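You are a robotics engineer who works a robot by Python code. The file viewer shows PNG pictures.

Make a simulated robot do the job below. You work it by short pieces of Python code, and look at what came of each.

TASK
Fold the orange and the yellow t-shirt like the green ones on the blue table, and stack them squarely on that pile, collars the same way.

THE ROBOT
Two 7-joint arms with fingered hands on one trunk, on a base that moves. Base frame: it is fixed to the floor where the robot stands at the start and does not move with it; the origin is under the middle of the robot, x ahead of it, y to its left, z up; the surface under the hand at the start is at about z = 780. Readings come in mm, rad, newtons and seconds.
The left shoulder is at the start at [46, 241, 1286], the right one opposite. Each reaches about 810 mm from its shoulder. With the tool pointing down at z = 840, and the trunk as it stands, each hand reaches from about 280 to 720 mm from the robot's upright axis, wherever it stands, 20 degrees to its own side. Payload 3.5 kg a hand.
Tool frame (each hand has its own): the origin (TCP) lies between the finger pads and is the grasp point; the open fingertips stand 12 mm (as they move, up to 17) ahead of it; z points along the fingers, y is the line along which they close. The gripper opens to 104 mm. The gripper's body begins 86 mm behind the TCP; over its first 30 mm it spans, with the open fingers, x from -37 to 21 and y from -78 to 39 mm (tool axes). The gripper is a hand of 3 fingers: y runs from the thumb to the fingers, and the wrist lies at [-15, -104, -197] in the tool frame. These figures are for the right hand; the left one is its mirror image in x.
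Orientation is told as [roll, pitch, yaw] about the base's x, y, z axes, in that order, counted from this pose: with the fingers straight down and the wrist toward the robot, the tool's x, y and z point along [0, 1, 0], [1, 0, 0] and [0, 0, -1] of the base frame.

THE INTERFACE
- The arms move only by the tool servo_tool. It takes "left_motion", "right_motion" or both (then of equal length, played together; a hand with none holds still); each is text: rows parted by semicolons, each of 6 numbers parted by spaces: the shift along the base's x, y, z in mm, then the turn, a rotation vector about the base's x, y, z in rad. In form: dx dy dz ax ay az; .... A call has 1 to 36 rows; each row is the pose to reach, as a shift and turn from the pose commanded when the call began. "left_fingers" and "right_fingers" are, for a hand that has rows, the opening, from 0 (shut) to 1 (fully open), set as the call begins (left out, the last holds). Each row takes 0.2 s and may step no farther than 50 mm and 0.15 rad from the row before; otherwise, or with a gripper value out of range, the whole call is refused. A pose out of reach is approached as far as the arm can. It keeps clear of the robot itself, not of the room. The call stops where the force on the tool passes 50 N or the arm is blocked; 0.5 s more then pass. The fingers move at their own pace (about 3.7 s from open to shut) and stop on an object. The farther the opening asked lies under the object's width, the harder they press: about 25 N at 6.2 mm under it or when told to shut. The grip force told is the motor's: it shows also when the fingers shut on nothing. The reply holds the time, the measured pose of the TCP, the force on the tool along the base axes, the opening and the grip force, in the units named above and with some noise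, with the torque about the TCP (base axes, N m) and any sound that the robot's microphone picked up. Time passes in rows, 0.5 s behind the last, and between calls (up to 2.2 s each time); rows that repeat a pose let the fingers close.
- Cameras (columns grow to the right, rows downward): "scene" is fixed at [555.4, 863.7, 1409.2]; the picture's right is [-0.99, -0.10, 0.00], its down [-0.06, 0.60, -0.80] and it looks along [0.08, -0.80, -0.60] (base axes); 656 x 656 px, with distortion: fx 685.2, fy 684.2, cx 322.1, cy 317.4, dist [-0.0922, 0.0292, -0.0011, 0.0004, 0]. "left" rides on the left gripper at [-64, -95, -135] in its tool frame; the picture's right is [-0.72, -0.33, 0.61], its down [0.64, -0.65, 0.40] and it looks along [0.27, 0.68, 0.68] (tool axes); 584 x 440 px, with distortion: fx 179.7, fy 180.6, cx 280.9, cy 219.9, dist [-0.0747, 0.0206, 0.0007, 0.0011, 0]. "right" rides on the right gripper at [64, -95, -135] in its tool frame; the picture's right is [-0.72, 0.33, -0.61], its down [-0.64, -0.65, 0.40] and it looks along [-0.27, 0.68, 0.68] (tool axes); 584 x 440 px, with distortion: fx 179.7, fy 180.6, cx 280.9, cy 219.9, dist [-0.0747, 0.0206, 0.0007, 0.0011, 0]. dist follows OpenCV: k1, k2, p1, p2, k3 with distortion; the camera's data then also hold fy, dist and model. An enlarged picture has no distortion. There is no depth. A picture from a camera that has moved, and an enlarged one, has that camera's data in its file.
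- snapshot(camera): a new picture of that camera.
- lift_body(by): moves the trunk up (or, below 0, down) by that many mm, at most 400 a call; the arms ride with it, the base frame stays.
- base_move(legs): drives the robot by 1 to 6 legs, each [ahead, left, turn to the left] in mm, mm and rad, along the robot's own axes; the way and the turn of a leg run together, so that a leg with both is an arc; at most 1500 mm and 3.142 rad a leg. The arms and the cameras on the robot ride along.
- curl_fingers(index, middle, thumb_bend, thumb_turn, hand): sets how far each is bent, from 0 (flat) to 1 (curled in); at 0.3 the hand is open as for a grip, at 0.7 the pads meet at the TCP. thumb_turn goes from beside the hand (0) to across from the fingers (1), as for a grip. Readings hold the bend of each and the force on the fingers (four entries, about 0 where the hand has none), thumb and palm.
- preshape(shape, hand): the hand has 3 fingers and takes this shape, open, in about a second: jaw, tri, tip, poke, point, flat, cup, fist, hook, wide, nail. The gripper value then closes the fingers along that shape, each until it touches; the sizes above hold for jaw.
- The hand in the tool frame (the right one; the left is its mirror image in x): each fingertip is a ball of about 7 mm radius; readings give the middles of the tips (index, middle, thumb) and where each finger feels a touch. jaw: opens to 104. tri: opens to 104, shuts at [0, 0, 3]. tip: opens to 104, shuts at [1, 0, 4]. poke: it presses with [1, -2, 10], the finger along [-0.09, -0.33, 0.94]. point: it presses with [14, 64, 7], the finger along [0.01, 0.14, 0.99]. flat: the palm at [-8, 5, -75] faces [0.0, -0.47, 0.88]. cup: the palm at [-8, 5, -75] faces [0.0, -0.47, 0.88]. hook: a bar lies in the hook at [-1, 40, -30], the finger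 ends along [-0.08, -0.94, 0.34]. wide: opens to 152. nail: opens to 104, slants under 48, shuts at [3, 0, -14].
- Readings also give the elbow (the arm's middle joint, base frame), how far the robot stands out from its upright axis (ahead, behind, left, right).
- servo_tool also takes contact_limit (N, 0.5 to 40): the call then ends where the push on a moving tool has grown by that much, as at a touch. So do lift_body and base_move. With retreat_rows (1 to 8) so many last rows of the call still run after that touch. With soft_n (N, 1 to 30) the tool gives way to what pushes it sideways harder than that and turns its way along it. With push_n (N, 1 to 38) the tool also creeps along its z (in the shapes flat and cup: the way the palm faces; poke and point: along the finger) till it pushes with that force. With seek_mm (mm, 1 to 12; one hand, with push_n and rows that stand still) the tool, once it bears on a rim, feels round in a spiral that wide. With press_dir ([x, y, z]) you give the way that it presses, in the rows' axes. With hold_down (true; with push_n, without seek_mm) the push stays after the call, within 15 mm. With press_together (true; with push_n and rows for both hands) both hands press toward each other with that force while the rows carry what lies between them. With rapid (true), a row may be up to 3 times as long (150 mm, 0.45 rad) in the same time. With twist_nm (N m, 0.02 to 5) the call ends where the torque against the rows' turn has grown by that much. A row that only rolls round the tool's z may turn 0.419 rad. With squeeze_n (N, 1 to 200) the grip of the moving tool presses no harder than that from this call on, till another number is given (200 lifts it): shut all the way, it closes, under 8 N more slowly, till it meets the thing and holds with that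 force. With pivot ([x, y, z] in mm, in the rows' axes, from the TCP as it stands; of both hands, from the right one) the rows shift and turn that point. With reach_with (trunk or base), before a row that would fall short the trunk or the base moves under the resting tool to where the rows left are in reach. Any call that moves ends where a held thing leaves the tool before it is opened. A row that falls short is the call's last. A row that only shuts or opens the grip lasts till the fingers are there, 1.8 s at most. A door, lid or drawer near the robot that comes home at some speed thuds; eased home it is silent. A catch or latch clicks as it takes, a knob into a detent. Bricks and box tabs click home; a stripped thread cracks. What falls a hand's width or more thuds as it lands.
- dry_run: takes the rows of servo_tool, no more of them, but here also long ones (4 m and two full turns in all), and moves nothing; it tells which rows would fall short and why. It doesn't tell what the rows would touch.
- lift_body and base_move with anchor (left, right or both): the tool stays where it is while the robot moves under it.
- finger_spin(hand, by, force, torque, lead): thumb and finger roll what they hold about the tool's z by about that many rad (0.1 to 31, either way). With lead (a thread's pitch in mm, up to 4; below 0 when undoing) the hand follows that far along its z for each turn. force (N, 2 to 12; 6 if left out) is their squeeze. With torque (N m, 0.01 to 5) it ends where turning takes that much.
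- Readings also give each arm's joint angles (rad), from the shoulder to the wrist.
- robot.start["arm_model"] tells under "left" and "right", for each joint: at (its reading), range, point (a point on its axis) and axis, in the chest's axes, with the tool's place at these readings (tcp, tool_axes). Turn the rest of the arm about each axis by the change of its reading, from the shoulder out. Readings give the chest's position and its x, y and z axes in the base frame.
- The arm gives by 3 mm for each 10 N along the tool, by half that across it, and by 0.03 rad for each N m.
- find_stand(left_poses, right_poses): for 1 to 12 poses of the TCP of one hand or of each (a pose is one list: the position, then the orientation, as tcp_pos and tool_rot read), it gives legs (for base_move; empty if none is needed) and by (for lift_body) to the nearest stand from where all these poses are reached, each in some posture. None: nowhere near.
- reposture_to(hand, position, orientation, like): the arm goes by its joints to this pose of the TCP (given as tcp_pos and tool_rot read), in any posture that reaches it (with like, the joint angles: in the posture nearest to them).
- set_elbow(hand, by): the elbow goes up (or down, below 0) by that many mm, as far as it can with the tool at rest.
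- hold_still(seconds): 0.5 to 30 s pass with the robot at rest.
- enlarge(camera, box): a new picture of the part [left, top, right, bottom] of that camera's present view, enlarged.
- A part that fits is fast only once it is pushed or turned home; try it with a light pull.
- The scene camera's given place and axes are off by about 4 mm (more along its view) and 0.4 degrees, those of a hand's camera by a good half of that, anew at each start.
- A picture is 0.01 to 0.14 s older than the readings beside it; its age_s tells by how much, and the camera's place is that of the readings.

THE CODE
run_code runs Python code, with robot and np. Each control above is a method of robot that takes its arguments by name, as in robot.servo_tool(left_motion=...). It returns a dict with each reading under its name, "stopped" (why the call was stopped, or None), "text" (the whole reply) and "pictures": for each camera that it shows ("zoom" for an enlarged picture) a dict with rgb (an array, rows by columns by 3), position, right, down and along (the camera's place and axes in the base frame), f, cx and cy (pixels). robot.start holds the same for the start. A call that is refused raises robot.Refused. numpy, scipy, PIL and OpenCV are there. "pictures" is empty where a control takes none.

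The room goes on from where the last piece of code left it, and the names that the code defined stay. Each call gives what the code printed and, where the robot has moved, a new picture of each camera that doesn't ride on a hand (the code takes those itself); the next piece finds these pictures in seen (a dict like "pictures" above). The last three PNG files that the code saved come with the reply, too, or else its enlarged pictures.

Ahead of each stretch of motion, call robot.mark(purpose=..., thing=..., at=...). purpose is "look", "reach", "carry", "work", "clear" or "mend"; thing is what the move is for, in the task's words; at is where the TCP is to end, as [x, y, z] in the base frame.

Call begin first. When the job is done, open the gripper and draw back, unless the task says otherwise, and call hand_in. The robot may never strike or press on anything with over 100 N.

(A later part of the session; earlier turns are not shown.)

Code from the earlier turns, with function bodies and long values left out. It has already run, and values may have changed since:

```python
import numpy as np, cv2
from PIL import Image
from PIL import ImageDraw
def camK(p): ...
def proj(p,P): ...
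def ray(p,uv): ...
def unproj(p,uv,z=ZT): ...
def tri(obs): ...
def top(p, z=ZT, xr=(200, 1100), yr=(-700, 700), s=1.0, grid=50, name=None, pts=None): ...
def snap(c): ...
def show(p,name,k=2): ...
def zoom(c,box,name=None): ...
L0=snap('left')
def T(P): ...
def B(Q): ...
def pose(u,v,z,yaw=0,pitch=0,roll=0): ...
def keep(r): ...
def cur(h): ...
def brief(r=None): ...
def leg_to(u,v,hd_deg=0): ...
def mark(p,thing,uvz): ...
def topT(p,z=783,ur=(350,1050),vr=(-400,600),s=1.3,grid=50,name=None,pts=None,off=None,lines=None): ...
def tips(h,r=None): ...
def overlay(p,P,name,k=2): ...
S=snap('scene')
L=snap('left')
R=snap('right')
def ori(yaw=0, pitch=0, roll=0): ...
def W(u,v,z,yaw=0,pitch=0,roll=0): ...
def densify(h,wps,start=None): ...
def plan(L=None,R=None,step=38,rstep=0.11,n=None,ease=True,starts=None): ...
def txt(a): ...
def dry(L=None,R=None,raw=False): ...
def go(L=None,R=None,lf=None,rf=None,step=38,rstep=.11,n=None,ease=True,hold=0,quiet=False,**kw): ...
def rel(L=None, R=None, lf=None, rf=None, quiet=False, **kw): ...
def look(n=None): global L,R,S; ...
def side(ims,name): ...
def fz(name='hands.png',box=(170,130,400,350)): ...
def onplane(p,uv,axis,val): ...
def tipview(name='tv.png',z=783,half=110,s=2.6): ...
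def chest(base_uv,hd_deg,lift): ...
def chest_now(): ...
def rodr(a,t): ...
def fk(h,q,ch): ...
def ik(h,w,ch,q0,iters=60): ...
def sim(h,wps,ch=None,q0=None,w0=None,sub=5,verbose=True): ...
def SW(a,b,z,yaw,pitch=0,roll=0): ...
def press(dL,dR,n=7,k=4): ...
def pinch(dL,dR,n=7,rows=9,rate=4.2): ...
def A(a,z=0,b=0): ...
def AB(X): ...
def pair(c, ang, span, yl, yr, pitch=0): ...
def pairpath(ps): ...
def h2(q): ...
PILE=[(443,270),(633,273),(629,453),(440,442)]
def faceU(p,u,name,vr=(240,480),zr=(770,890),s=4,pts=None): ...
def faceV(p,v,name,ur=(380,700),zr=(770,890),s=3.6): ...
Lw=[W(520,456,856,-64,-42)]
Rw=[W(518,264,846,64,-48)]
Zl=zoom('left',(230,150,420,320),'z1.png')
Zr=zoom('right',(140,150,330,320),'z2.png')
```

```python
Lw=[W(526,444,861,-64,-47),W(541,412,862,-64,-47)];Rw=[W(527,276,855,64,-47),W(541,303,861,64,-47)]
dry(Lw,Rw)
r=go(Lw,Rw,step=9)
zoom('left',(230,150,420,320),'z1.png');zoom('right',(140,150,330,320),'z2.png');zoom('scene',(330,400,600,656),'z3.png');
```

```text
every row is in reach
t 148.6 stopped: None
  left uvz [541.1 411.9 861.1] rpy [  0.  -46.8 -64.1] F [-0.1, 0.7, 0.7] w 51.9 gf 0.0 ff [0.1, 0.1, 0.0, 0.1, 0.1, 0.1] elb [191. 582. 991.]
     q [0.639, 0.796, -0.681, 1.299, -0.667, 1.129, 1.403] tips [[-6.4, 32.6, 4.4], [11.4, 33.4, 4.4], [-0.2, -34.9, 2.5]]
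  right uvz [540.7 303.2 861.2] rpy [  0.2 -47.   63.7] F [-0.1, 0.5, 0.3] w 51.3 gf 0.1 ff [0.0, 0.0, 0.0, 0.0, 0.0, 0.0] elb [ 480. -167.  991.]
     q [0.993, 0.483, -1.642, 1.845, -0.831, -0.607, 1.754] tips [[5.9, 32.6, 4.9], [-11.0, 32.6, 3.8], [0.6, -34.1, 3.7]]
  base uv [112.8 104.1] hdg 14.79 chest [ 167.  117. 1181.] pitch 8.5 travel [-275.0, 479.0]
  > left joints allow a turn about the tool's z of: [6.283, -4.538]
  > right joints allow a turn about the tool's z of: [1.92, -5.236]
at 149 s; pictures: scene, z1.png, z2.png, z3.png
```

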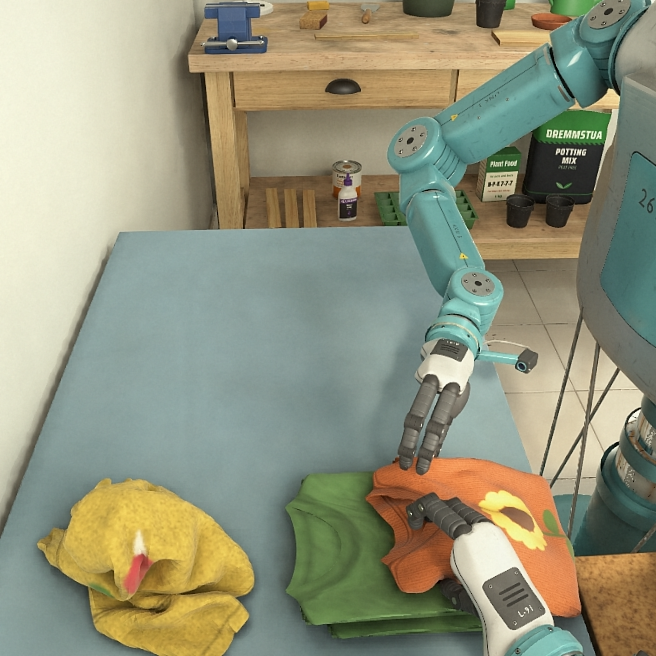

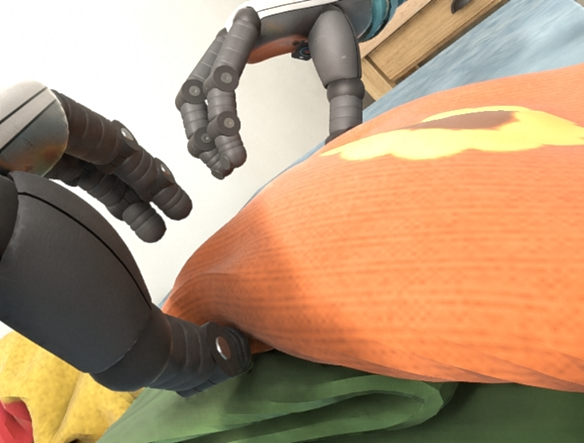

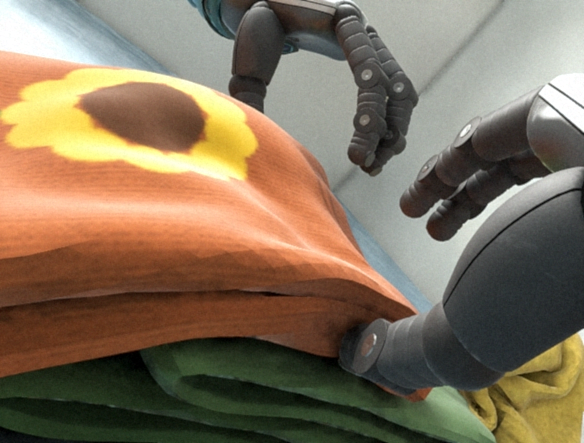

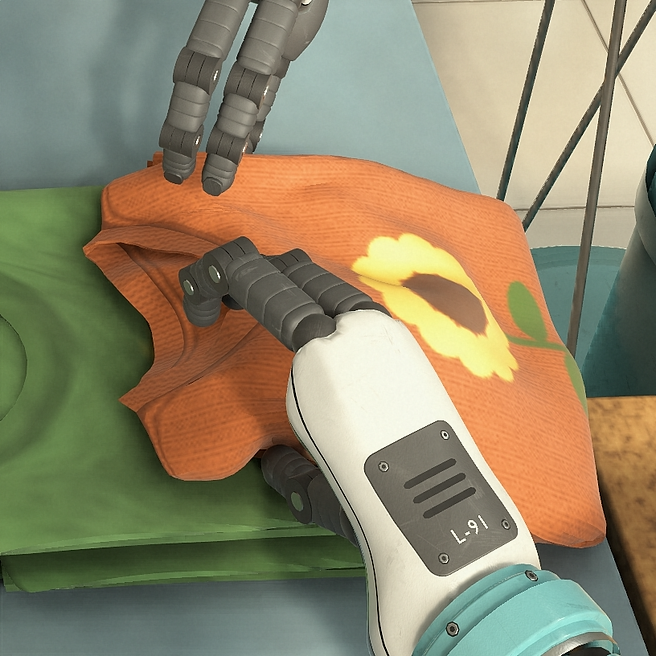

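```python
n=9
rl=[np.array([-7.4,15.1,-16.5])*min(1,(i+1.5)/n) for i in range(11)];rr=[np.array([-7.4,-15.1,-16.5])*min(1,(i+1.5)/n) for i in range(11)]
r=rel(rl,rr,lf=0,rf=0,squeeze_n=20)
rl=[[0,1,4],[0,2,11],[0,3,20],[0,4,28],[0,4,32]];rr=[[a,-b,c] for a,b,c in rl]
r=rel(rl,rr)
zoom('left',(230,150,460,400),'z1.png');zoom('right',(100,150,330,400),'z2.png');zoom('scene',(330,400,600,656),'z3.png');
```

```text
t 151.3 stopped: None
  left uvz [533.7 426.4 844.6] rpy [ -0.  -46.9 -64. ] F [0.2, -0.4, 1.1] w 0.0 gf 20.0 ff [0.1, 0.0, 0.0, 0.1, 0.0, 0.0] elb [191. 580. 989.]
     q [0.627, 0.787, -0.674, 1.218, -0.654, 1.19, 1.344] tips [[-7.1, 5.0, 4.1], [9.8, 5.1, 4.6], [-0.4, -11.7, 4.7]]
  right uvz [534.  288.1 845.1] rpy [  0.2 -47.   63.7] F [-0.2, 2.3, 1.3] w 0.0 gf 20.2 ff [0.1, 0.0, 0.0, 0.1, 0.0, 0.0] elb [ 470. -179.  984.]
     q [0.946, 0.517, -1.649, 1.845, -0.93, -0.6, 1.815] tips [[6.4, 5.1, 5.0], [-13.2, 2.7, 4.7], [-0.3, -9.5, 4.8]]
  base uv [112.8 104.1] hdg 14.79 chest [ 167.  117. 1182.] pitch 8.5 travel [-275.0, 479.0]
  > left joints allow a turn about the tool's z of: [6.283, -4.712]
  > right joints allow a turn about the tool's z of: [2.094, -5.061]
t 153.0 stopped: None
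  left uvz [532.8 430.7 876.9] rpy [  0.  -46.8 -64. ] F [0.7, -1.8, 0.0] w 0.0 gf 20.4 ff [0.1, 0.1, 0.1, 0.0, 0.0, 0.0] elb [ 182.  593. 1002.]
     q [0.635, 0.85, -0.661, 1.321, -0.639, 1.157, 1.419] tips [[-6.8, 5.7, 5.0], [9.8, 5.1, 4.6], [-0.4, -11.7, 4.7]]
  right uvz [533.9 284.2 876.4] rpy [  0.2 -47.   63.7] F [-0.4, 2.3, -0.2] w 0.0 gf 20.0 ff [0.0, 0.0, 0.0, 0.0, 0.0, 0.0] elb [ 481. -187. 1000.]
     q [1.011, 0.553, -1.653, 1.951, -0.791, -0.635, 1.716] tips [[6.7, 4.2, 4.1], [-10.1, 2.4, 4.4], [-0.1, -9.3, 3.8]]
  base uv [112.8 104.1] hdg 14.79 chest [ 167.  117. 1182.] pitch 8.5 travel [-275.0, 479.0]
  > left joints allow a turn about the tool's z of: [6.283, -1.047]
  > right joints allow a turn about the tool's z of: [2.094, -5.236]
at 153 s; pictures: scene, z1.png, z2.png, z3.png
```

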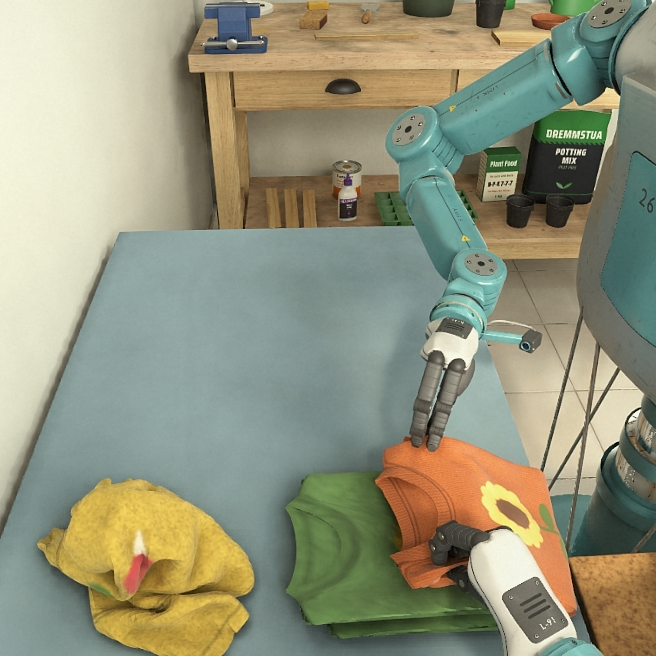

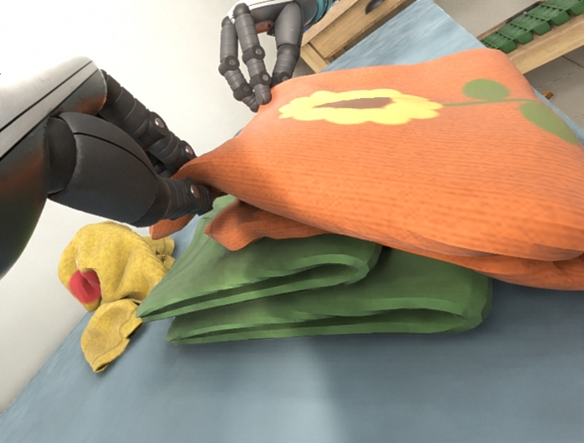

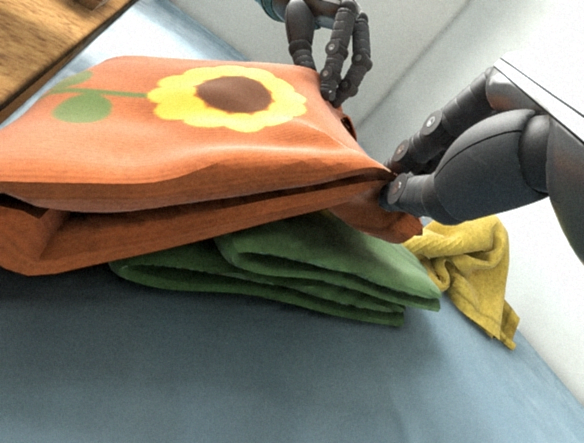

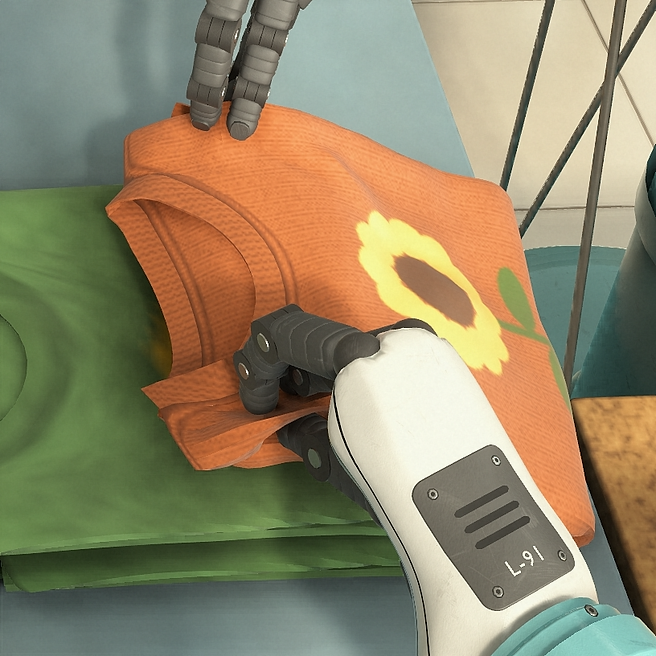

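```python
Zl=zoom('left',(290,230,400,320),'z1.png');Zs=zoom('scene',(380,530,490,640),'z3.png')
for z in (828,834,840): print(z,T(unproj(Zl,[(165,275),(100,220),(300,240),(430,225),(140,175)],z)).round(0).tolist())
```

```text
828 [[537.0, 423.0, 828.0], [584.0, 383.0, 828.0], [499.0, 428.0, 828.0], [472.0, 436.0, 828.0], [577.0, 366.0, 828.0]]
834 [[526.0, 433.0, 834.0], [569.0, 397.0, 834.0], [491.0, 438.0, 834.0], [466.0, 445.0, 834.0], [562.0, 381.0, 834.0]]
840 [[515.0, 444.0, 840.0], [554.0, 411.0, 840.0], [483.0, 448.0, 840.0], [461.0, 455.0, 840.0], [548.0, 397.0, 840.0]]
at 153 s; pictures: z1.png, z3.png
```

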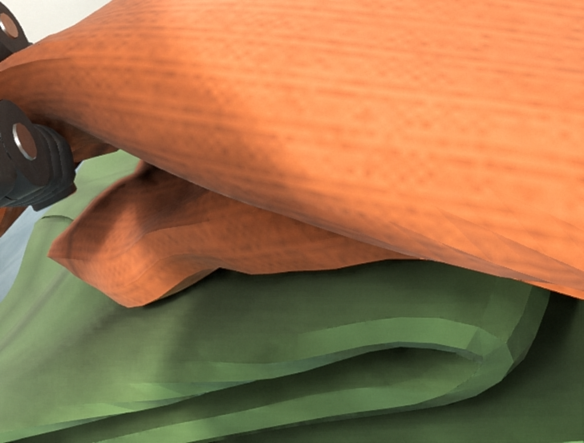

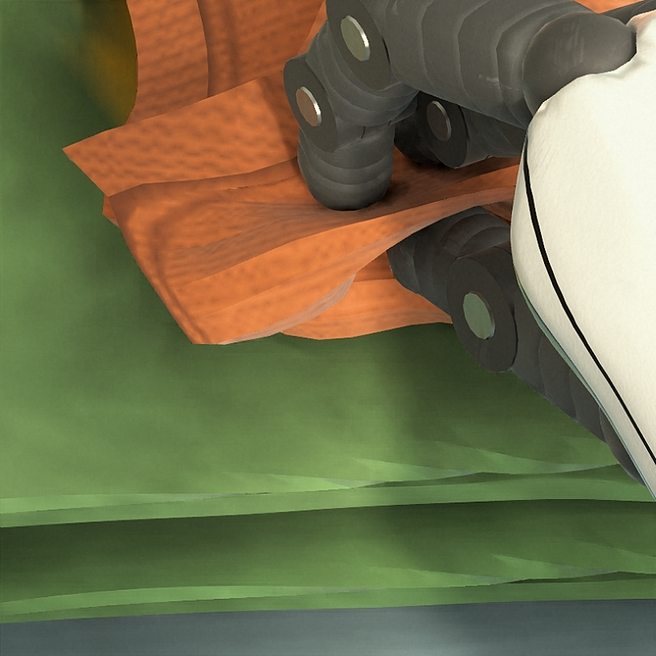

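```python
rows=[[2,0,0],[7,0,0],[14,0,0],[22,0,0],[30,0,0],[37,0,0],[40,0,0]]
r=rel(rows,rows)
zoom('left',(230,150,460,400),'z1.png');zoom('right',(100,150,330,400),'z2.png');look();topT(S,z=845,name='d.png',ur=(380,720),vr=(220,520),s=2.2,pts=PILE)
```

```text
t 155.9 stopped: None
  left uvz [573.2 430.  876.5] rpy [ -0.  -46.9 -64. ] F [0.5, -1.6, 0.3] w 0.0 gf 20.4 ff [0.0, 0.0, 0.0, 0.0, 0.1, 0.0] elb [ 225.  576. 1000.]
     q [0.777, 0.733, -0.709, 1.126, -0.684, 1.218, 1.424] tips [[-6.8, 5.7, 5.0], [9.8, 5.1, 4.6], [-0.4, -11.7, 4.7]]
  right uvz [573.8 283.6 876.4] rpy [  0.2 -47.   63.7] F [-0.9, 2.6, -0.1] w 0.0 gf 20.0 ff [0.1, 0.0, 0.0, 0.0, 0.1, 0.0] elb [ 487. -187. 1009.]
     q [1.044, 0.559, -1.611, 1.847, -0.819, -0.522, 1.805] tips [[6.7, 4.2, 4.1], [-10.1, 2.4, 4.4], [-0.1, -9.3, 3.8]]
  base uv [112.8 104.1] hdg 14.79 chest [ 167.  117. 1182.] pitch 8.5 travel [-275.0, 479.0]
  > left joints allow a turn about the tool's z of: [6.283, -1.047]
  > right joints allow a turn about the tool's z of: [2.443, -5.061]
at 156 s; pictures: scene, z1.png, z2.png, d.png
```

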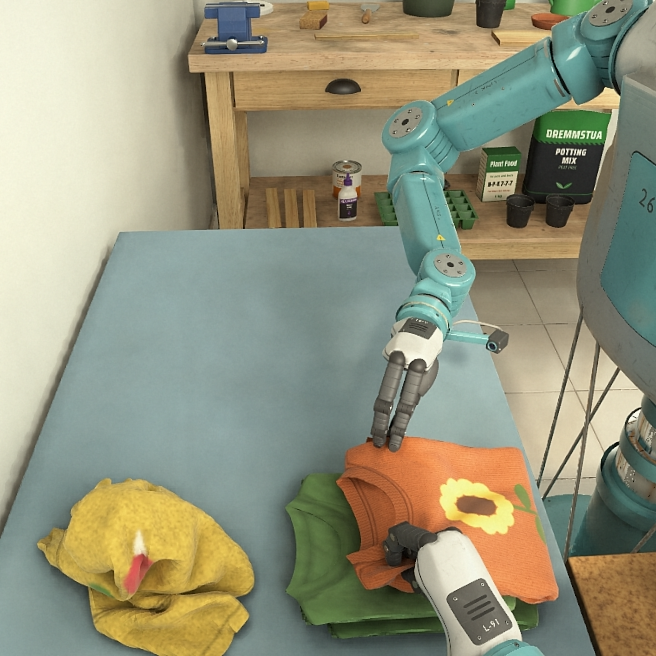

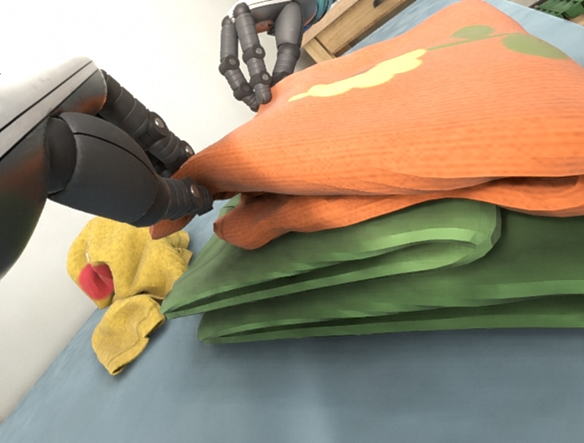

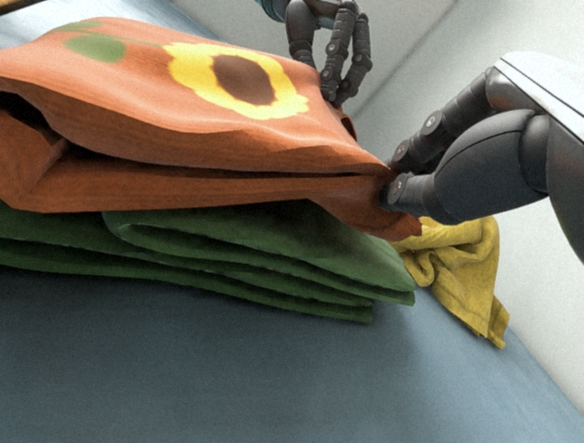

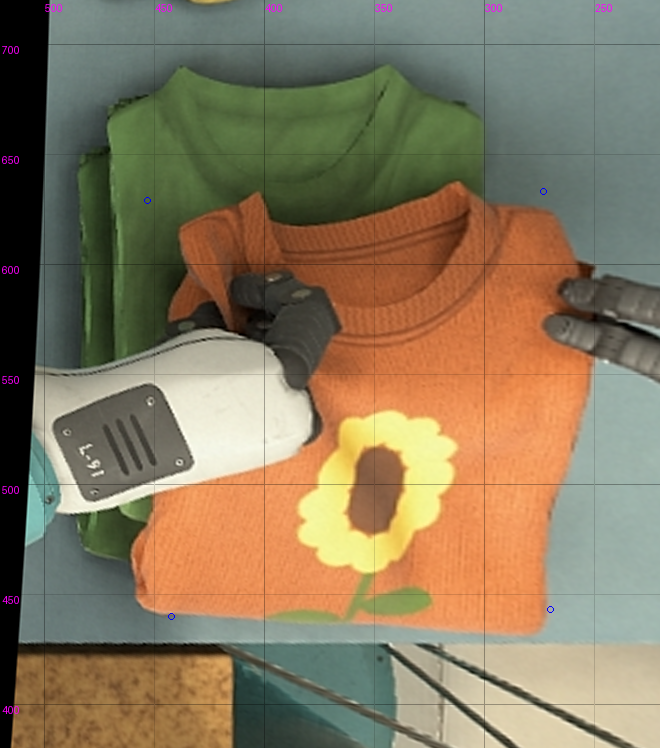

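```python
rows=[[2,0,0],[8,1,0],[17,2,0],[27,3,0],[36,4,0],[43,4,-1],[46,4,-5],[44,4,-12],[40,4,-19],[36,4,-25],[34,4,-29],[34,4,-30]]
r=rel(rows,rows)
zoom('left',(230,150,460,400),'z1.png');zoom('right',(100,150,330,400),'z2.png');look();topT(S,z=845,name='d.png',ur=(380,720),vr=(220,520),s=2.2,pts=PILE)
```

```text
t 158.7 stopped: None
  left uvz [606.9 434.  847.6] rpy [ -0.  -46.9 -64. ] F [1.4, -1.2, 2.4] w 0.0 gf 19.8 ff [0.1, 0.1, 0.1, 0.0, 0.0, 0.0] elb [ 278.  545. 1002.]
     q [0.915, 0.559, -0.749, 0.744, -0.719, 1.358, 1.3] tips [[-6.8, 5.7, 5.0], [9.8, 5.1, 4.6], [-0.1, -11.1, 4.0]]
  right uvz [607.9 287.5 846.5] rpy [  0.2 -47.   63.7] F [-0.1, 2.6, 0.8] w 0.0 gf 20.1 ff [0.1, 0.0, 0.0, 0.1, 0.0, 0.0] elb [ 472. -175.  986.]
     q [0.942, 0.504, -1.477, 1.641, -1.033, -0.354, 1.958] tips [[6.7, 4.2, 4.1], [-10.1, 2.4, 4.4], [-0.1, -9.3, 3.8]]
  base uv [112.8 104.1] hdg 14.79 chest [ 167.  117. 1182.] pitch 8.5 travel [-275.0, 479.0]
  > left joints allow a turn about the tool's z of: [0.175, -1.222]
  > right joints allow a turn about the tool's z of: [2.618, -0.175]
at 159 s; pictures: scene, z1.png, z2.png, d.png
```

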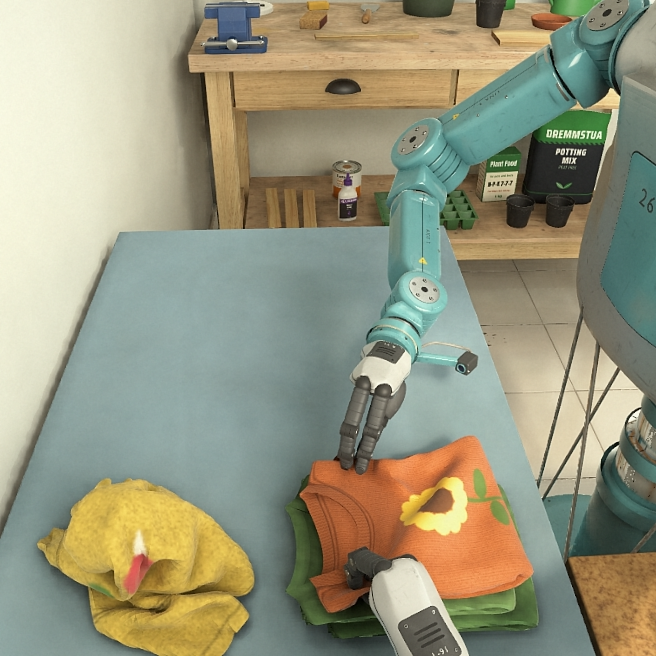

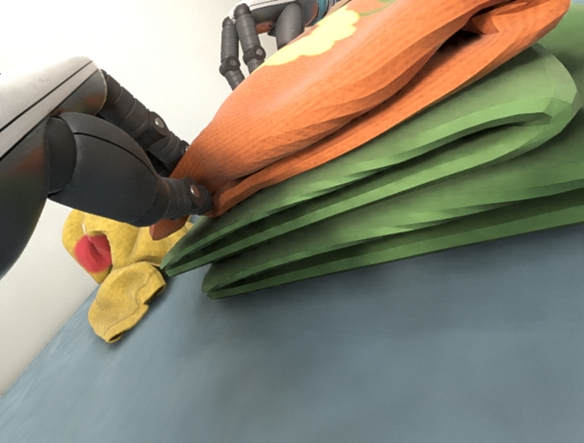

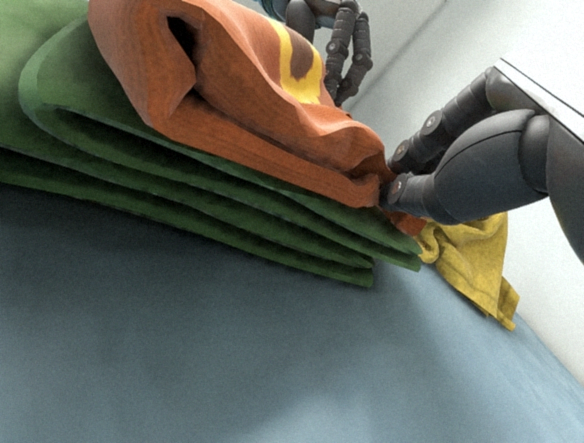

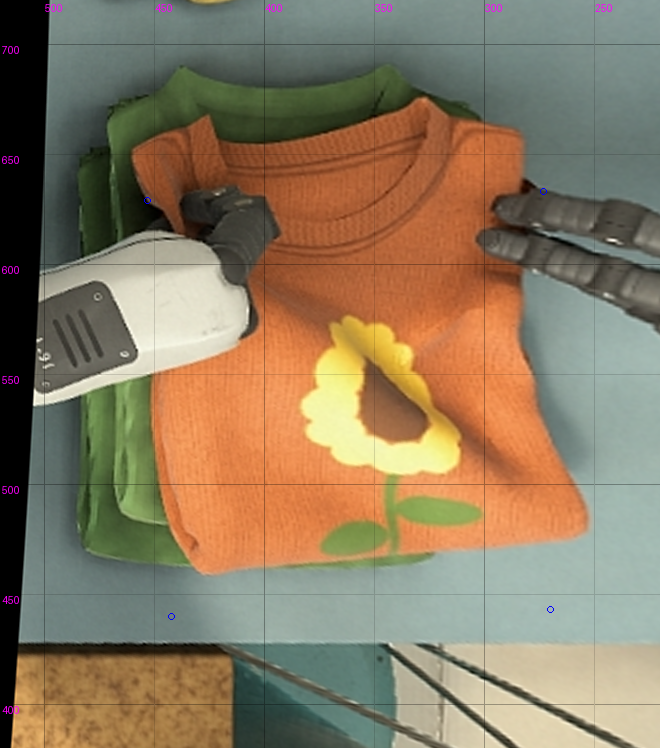

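```python
r=rel([[2,0,2],[6,1,3],[9,2,2],[10,2,0]],[[2,0,1],[5,1,2],[8,2,1],[8,2,-1]],quiet=True)
mark('clear','orange t-shirt on the pile',[600,480,875])
r=rel([[.6*i,.6*i,1.5*i] for i in range(1,7)],[[.6*i,-.6*i,1.3*i] for i in range(1,7)],lf=.36,rf=.36,squeeze_n=200,quiet=True)
r=go([W(606,465,860,-62,-45),W(600,490,885,-55,-38)],[W(605,262,856,62,-45),W(600,232,882,58,-38)],step=16)
zoom('left',(230,150,500,400),'z1.png');zoom('right',(60,150,330,400),'z2.png');look();topT(S,z=845,name='d.png',ur=(380,720),vr=(220,520),s=2.2,pts=PILE)
```

```text
t 167.1 stopped: None
  left uvz [599.7 489.9 885.1] rpy [ -0.2 -38.2 -55. ] F [1.3, 0.3, 0.2] w 38.2 gf 0.0 ff [0.0, 0.0, 0.0, 0.0, 0.0, 0.1] elb [ 230.  594. 1027.]
     q [0.883, 0.805, -0.757, 1.086, -0.766, 1.121, 1.55] tips [[-6.0, 25.6, 3.8], [11.3, 25.4, 4.0], [0.2, -26.9, 3.2]]
  right uvz [599.9 231.4 882.3] rpy [ -0.2 -38.   58. ] F [-0.2, 0.8, -0.3] w 37.2 gf 0.2 ff [0.0, 0.0, 0.1, 0.0, 0.0, 0.1] elb [ 505. -215. 1058.]
     q [1.236, 0.684, -1.735, 1.984, -0.452, -0.634, 1.646] tips [[5.7, 25.9, 4.7], [-11.3, 25.9, 4.1], [0.2, -27.4, 3.3]]
  base uv [112.8 104.1] hdg 14.79 chest [ 166.  117. 1182.] pitch 8.5 travel [-275.0, 479.0]
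  > left joints allow a turn about the tool's z of: [0.698, -0.873]
  > right joints allow a turn about the tool's z of: [2.269, -5.236]
at 167 s; pictures: scene, z1.png, z2.png, d.png
```

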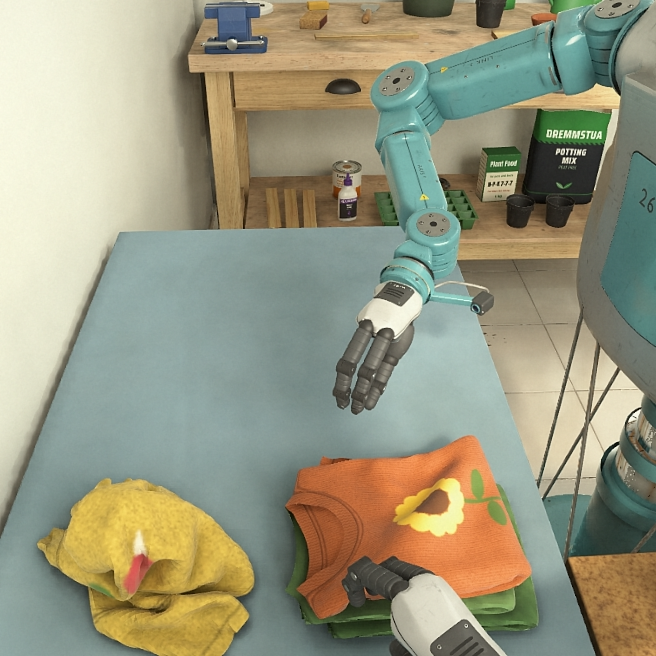

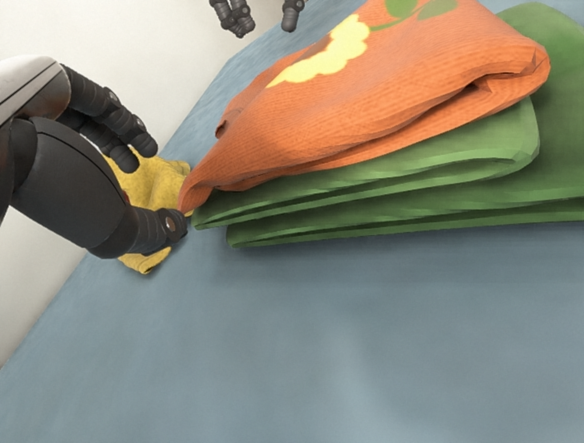

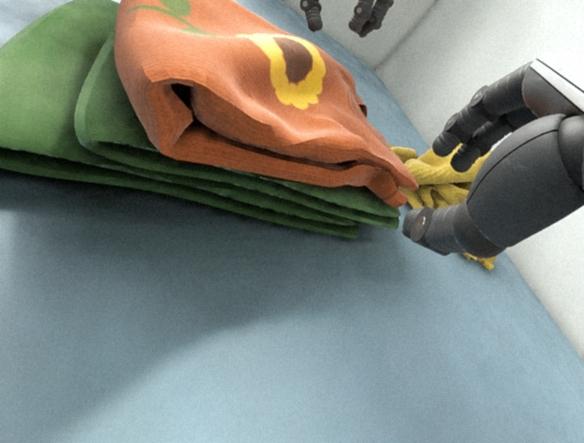

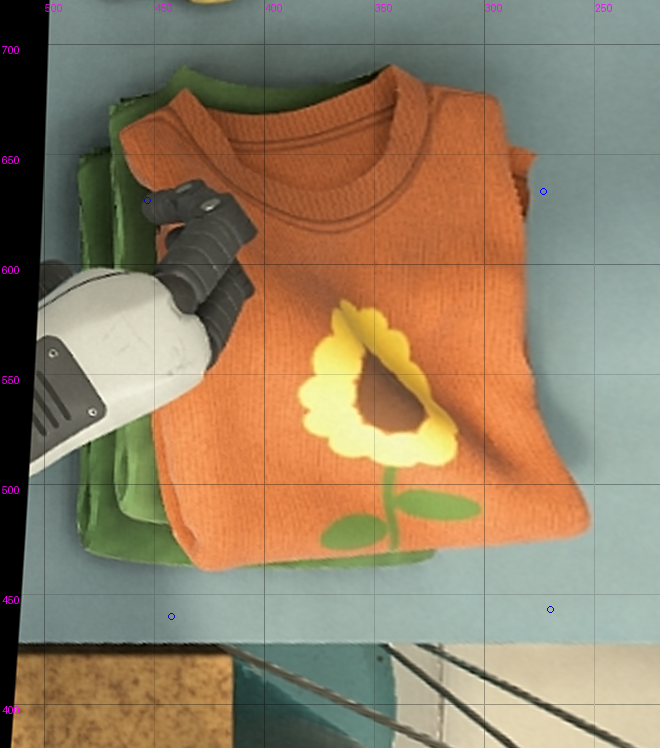

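```python
zoom('scene',(25,465,145,585),'z1.png');zoom('scene',(130,535,260,656),'z2.png');zoom('right',(200,215,320,315),'z3.png')
```

```text
at 167 s; pictures: z1.png, z2.png, z3.png
```

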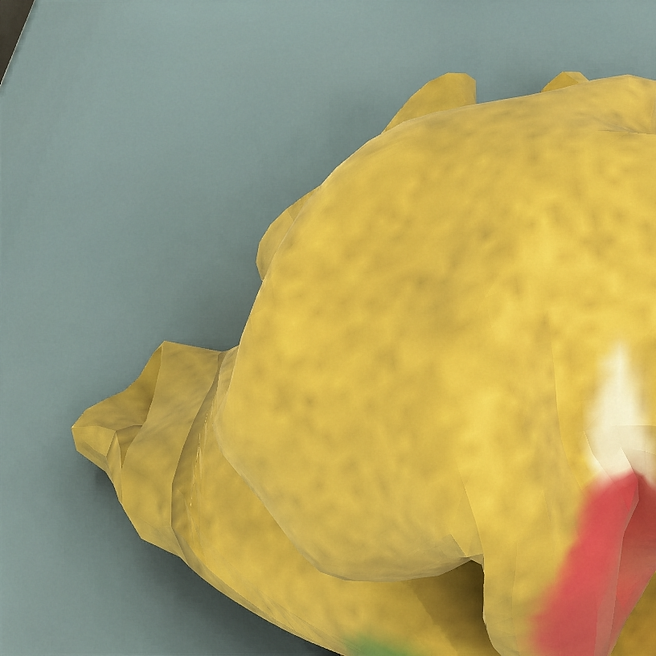

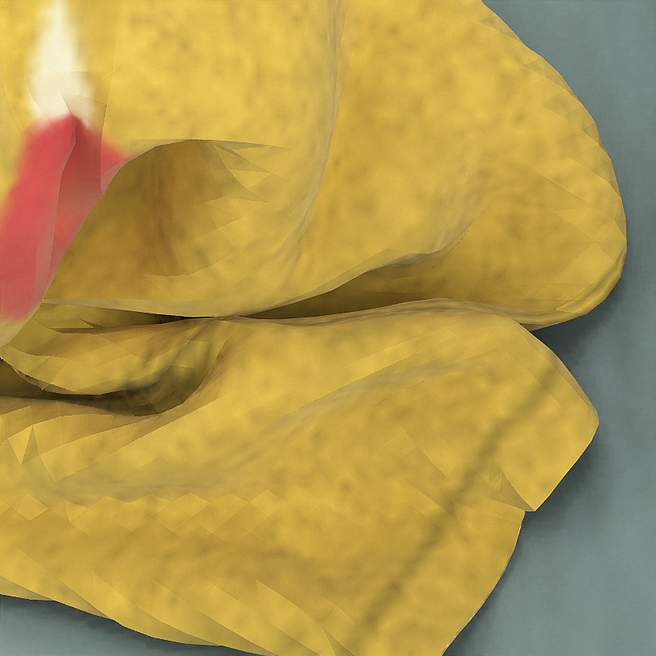

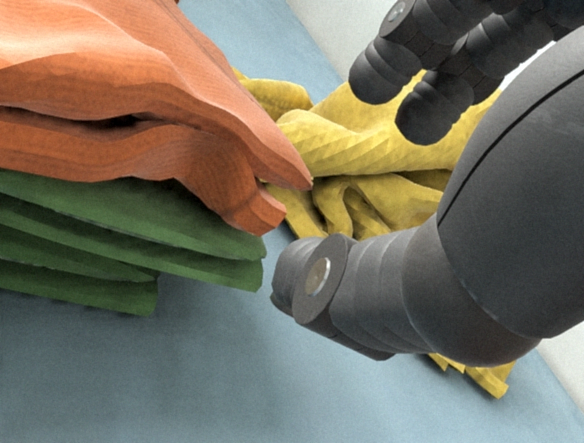

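```python
print(T(unproj(S,[(97,622),(95,600),(130,598),(247,620),(225,655),(160,650),(40,545)],790)).round(0).tolist())
Lw=[W(590,495,940,-30,-25),W(565,490,975,10,-5)];Rw=[W(590,215,930,50,-20),W(560,180,975,35,-5)]
dry(Lw,Rw);o=sim('left',Lw);o2=sim('right',Rw)
ch=chest((195,105),0,-100)
q=o[-1][0];p,Rr,_,_=fk('left',q,ch);print('after drive',T(p).round(0),T(fk('right',o2[-1][0],ch)[0]).round(0))
sim('left',[W(720,365,880,0,0),W(700,365,822,0,15),W(660,365,822,0,15),W(860,430,860,0,0),W(870,430,795,0,0)],ch,q);
```

```text
[[873.0, 434.0, 790.0], [880.0, 410.0, 790.0], [845.0, 408.0, 790.0], [728.0, 434.0, 790.0], [747.0, 469.0, 790.0], [808.0, 463.0, 790.0], [953.0, 345.0, 790.0]]
every row is in reach
left [590. 495. 940.] err 0/0.00 worst 0 q [ 1.06  1.17 -1.08  1.75 -1.33  0.48  2.56] elb [ 169.  644. 1104.] wr [ 443.  597. 1075.]
left [565. 490. 975.] err 67/0.36 worst 67 q [ 2.27  0.92 -2.54  1.58 -0.79  0.35  2.93] elb [ 237.  623. 1262.] wr [ 488.  613. 1141.]
right [590. 215. 930.] err 0/0.00 worst 0 q [ 1.64  0.62 -1.85  2.15  0.31 -0.94  1.43] elb [ 539. -189. 1150.] wr [ 495.   78. 1080.]
right [560. 180. 975.] err 0/0.00 worst 0 q [ 1.84  0.55 -1.75  2.24  0.83 -1.3   1.5 ] elb [ 544. -168. 1206.] wr [ 469.   98. 1162.]
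after drive [784. 403. 971.] [646.  64. 983.]
left [720. 365. 880.] err 68/0.36 worst 68 q [ 1.98  0.86 -2.54  1.52 -0.72  0.14  2.93] elb [ 476.  564. 1217.] wr [ 677.  496. 1034.]
left [700. 365. 822.] err 63/0.33 worst 67 q [ 1.84  0.7  -2.54  1.3  -0.61  0.39  2.93] elb [ 510.  528. 1191.] wr [709. 483. 999.]
left [660. 365. 822.] err 70/0.37 worst 70 q [ 1.85  0.82 -2.54  1.45 -0.68  0.32  2.93] elb [ 487.  555. 1191.] wr [672. 496. 989.]
left [860. 430. 860.] err 29/0.13 worst 63 q [ 1.8   0.52 -2.54  0.86 -0.55  0.37  2.93] elb [ 540.  481. 1185.] wr [ 784.  488. 1048.]
left [870. 430. 795.] err 19/0.07 worst 27 q [ 1.62  0.42 -2.54  0.68 -0.5   0.3   2.93] elb [ 547.  453. 1134.] wr [784. 470. 985.]
at 167 s; pictures: scene
```

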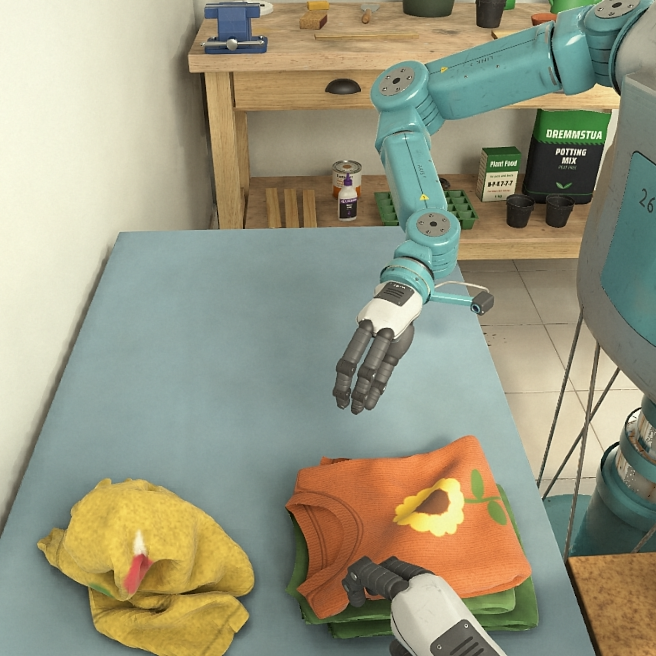

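```python
for Lw in ([W(570,490,940,-30,-45),W(550,490,965,12,-42),W(555,490,975,14,-5)],[W(570,490,940,-50,-10),W(555,490,975,-40,10),W(555,490,975,14,-5)],[W(570,480,950,-20,-50),W(560,470,975,25,-35),W(555,490,975,14,-5)]):
    o=sim('left',Lw,sub=12);print()
```

```text
left [570. 490. 940.] err 0/0.00 worst 0 q [ 0.43  1.12 -0.52  1.78 -0.61  0.37  1.66] elb [ 116.  626. 1046.] wr [ 393.  610. 1006.]
left [550. 490. 965.] err 0/0.00 worst 0 q [ 0.59  1.18 -0.88  2.34 -0.32 -0.98  1.48] elb [ 124.  635. 1065.] wr [ 342.  461. 1042.]
left [555. 490. 975.] err 0/0.00 worst 0 q [ 1.11  1.01 -0.89  2.12  0.79 -1.41  0.92] elb [ 212.  630. 1091.] wr [ 434.  475. 1162.]

left [570. 490. 940.] err 0/0.00 worst 0 q [ 1.2   1.03 -1.04  1.57 -1.27  1.02  2.33] elb [ 215.  633. 1104.] wr [ 493.  605. 1116.]
left [555. 490. 975.] err 0/0.00 worst 0 q [ 1.46  0.95 -1.18  1.66 -1.57  1.31  2.84] elb [ 249.  627. 1139.] wr [ 512.  546. 1187.]
left [555. 490. 975.] err 25/0.14 worst 25 q [ 0.64  0.12  0.23  2.1  -2.82  1.88  2.97] elb [272. 438. 928.] wr [ 415.  522. 1153.]

left [570. 480. 950.] err 0/0.00 worst 0 q [ 0.24  1.07 -0.39  1.95 -0.59  0.1   1.58] elb [  96.  615. 1026.] wr [370. 569. 997.]
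left [560. 470. 975.] err 0/0.00 worst 0 q [ 0.7   0.88 -0.85  2.36 -0.16 -1.46  1.23] elb [ 188.  598. 1011.] wr [ 374.  400. 1077.]
left [555. 490. 975.] err 0/0.00 worst 0 q [ 0.97  0.94 -0.71  2.12  0.74 -1.48  0.84] elb [ 215.  619. 1063.] wr [ 434.  475. 1162.]
at 167 s; pictures: none, as the robot has not moved
```

```python
Lw=[W(570,490,940,-30,-45),W(550,490,965,12,-42),W(545,485,975,14,-5)];Rw=[W(595,222,915,54,-28),W(580,200,950,45,-15),W(560,180,975,35,-5)]
mark('mend','green pile, shoved out of square',[705,365,825])
r=go(Lw,Rw,lf=.25,rstep=.125)
r=keep(robot.base_move(legs=[leg_to(192,105,0)]));brief()
look();show(L,'a.png');topT(L,z=800,name='t.png',ur=(620,1020),vr=(200,560),s=2.4);topT(S,z=800,name='t2.png',ur=(620,1020),vr=(200,560),s=2.4)
```

```text
t 171.3 stopped: None
  left uvz [544.7 485.  975.1] rpy [-0.1 -4.6 13.7] F [0.6, 1.0, -0.5] w 23.8 gf 0.1 ff [0.0, 0.1, 0.1, 0.0, 0.0, 0.0] elb [ 207.  633. 1090.]
     q [1.094, 1.026, -0.876, 2.166, 0.796, -1.424, 0.937] tips [[-5.7, 20.5, 4.6], [11.2, 20.3, 3.5], [1.3, -20.9, 3.5]]
  right uvz [559.8 180.5 974.7] rpy [-0.  -5.1 34.9] F [-0.5, 0.3, 0.2] w 37.2 gf 0.0 ff [0.0, 0.0, 0.0, 0.0, 0.1, 0.0] elb [ 544. -166. 1207.]
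     q [1.85, 0.543, -1.761, 2.246, 0.836, -1.299, 1.515] tips [[5.7, 25.9, 4.7], [-11.3, 25.9, 4.1], [0.2, -27.4, 3.3]]
  base uv [112.8 104.1] hdg 14.79 chest [ 167.  117. 1180.] pitch 8.6 travel [-275.0, 479.0]
  > left joints allow a turn about the tool's z of: [3.665, -2.094]
  > right joints allow a turn about the tool's z of: [1.745, -4.014]
t 172.9 stopped: None
  left uvz [708.7 360.8 974.6] rpy [-0.1 -4.7 -1.3] F [0.7, 0.3, 0.1] w 23.8 gf 0.1 ff [0.0, 0.0, 0.0, 0.0, 0.0, 0.0] elb [ 420.  591. 1090.]
     q [1.094, 1.026, -0.876, 2.166, 0.792, -1.422, 0.939] tips [[-5.7, 20.5, 4.6], [11.2, 20.3, 3.5], [1.3, -20.9, 3.5]]
  right uvz [644.   62.6 974.3] rpy [-0.1 -5.1 19.9] F [-0.1, 0.2, 0.3] w 37.2 gf 0.0 ff [0.0, 0.1, 0.0, 0.1, 0.0, 0.0] elb [ 539. -269. 1207.]
     q [1.85, 0.543, -1.763, 2.244, 0.834, -1.299, 1.515] tips [[5.7, 25.9, 4.7], [-11.3, 25.9, 4.1], [0.2, -27.4, 3.3]]
  base uv [190.7 104.4] hdg 0.06 chest [ 248.  103. 1180.] pitch 8.6 travel [-274.0, 480.0]
at 173 s; pictures: scene, a.png, t.png, t2.png
```

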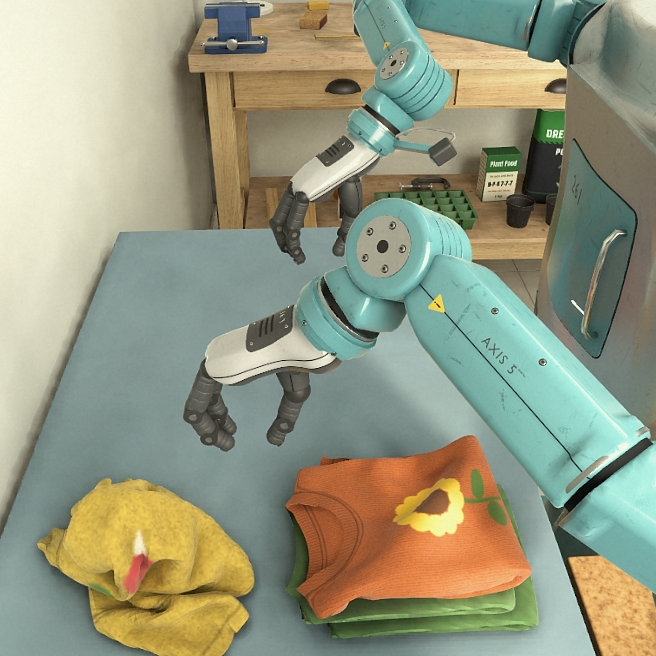

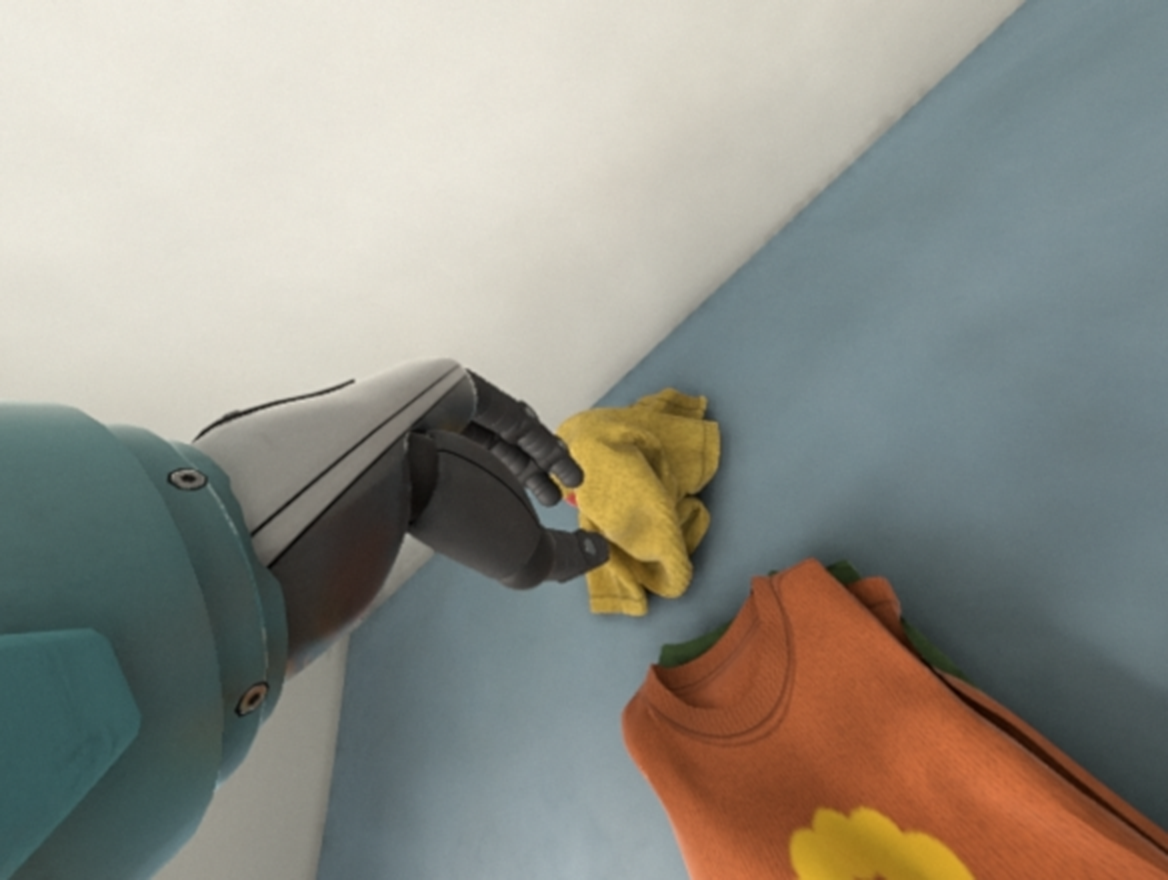

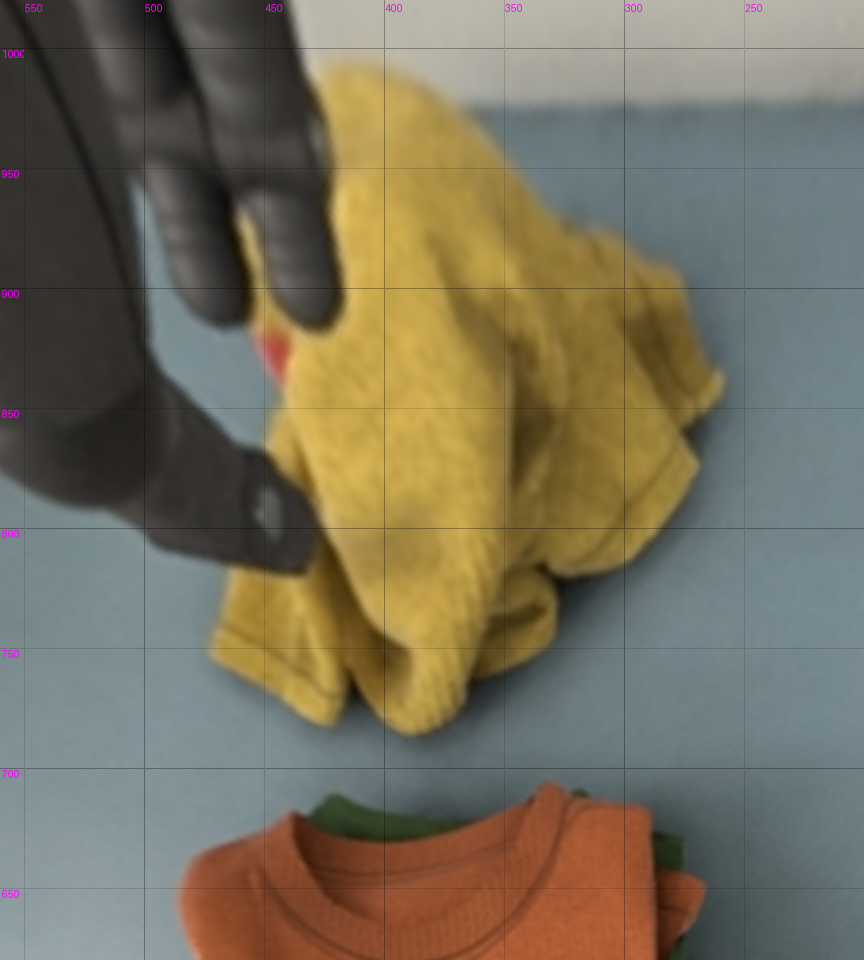

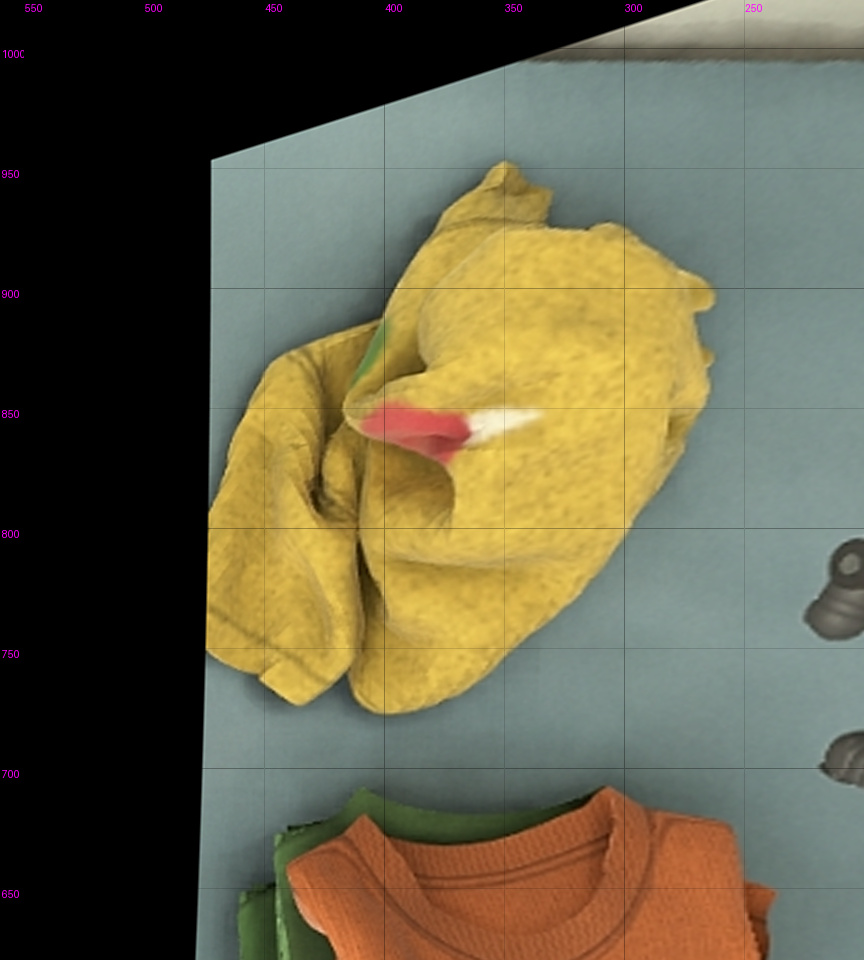

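```python
Lw=[W(690,359,900,0,18),W(679,359,850,0,30),W(678,359,832,0,30)]
dry(Lw+[W(639,359,832,0,30)])
r=go(Lw,lf=.43,step=22)
zoom('scene',(220,440,420,640),'z1.png')
r=go([W(646,359,832,0,30)],step=6)
look();zoom('scene',(280,440,580,656),'z2.png');fz();
```

```text
every row is in reach
t 175.2 stopped: None
  left uvz [678.  358.9 831.7] rpy [ 0.1 29.9 -0.2] F [0.5, -1.9, 0.2] w 41.7 gf 0.1 ff [0.1, 0.0, 0.0, 0.0, 0.0, 0.0] elb [ 459.  538. 1045.]
     q [1.049, 0.777, -1.011, 1.648, 1.031, -1.559, 0.712] tips [[-6.3, 28.4, 4.1], [10.9, 28.9, 3.7], [-0.2, -29.9, 3.2]]
  right uvz [644.1  62.5 974.5] rpy [-0.1 -5.1 19.9] F [0.2, -0.1, 0.5] w 37.2 gf 0.1 ff [0.0, 0.1, 0.0, 0.0, 0.1, 0.0] elb [ 539. -269. 1207.]
     q [1.85, 0.543, -1.763, 2.246, 0.834, -1.299, 1.515] tips [[5.7, 25.9, 4.7], [-11.3, 25.9, 4.1], [0.2, -27.4, 3.3]]
  base uv [191.  104.4] hdg 0.06 chest [ 248.  103. 1180.] pitch 8.6 travel [-274.0, 480.0]
  > left joints allow a turn about the tool's z of: [1.745, -1.92]
t 177.4 stopped: None
  left uvz [646.1 358.8 832. ] rpy [ 0.1 29.8  0.4] F [1.0, -1.2, 0.2] w 41.8 gf 0.0 ff [0.3, 0.5, 0.0, 0.1, 0.0, 0.0] elb [ 440.  555. 1044.]
     q [0.99, 0.85, -0.998, 1.801, 1.03, -1.567, 0.798] tips [[-6.3, 30.4, 3.8], [10.9, 28.9, 3.7], [-0.2, -29.9, 3.2]]
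  right uvz [644.1  62.5 974.5] rpy [-0.1 -5.1 19.8] F [0.2, -0.2, 0.5] w 37.2 gf 0.0 ff [0.0, 0.1, 0.1, 0.0, 0.0, 0.0] elb [ 539. -269. 1207.]
     q [1.85, 0.543, -1.763, 2.246, 0.834, -1.299, 1.515] tips [[5.7, 25.9, 4.7], [-11.3, 25.9, 4.1], [0.2, -27.4, 3.3]]
  base uv [191.1 104.4] hdg 0.06 chest [ 248.  103. 1180.] pitch 8.6 travel [-274.0, 480.0]
  > left joints allow a turn about the tool's z of: [1.92, -2.269]
at 178 s; pictures: scene, z1.png, z2.png, hands.png
```

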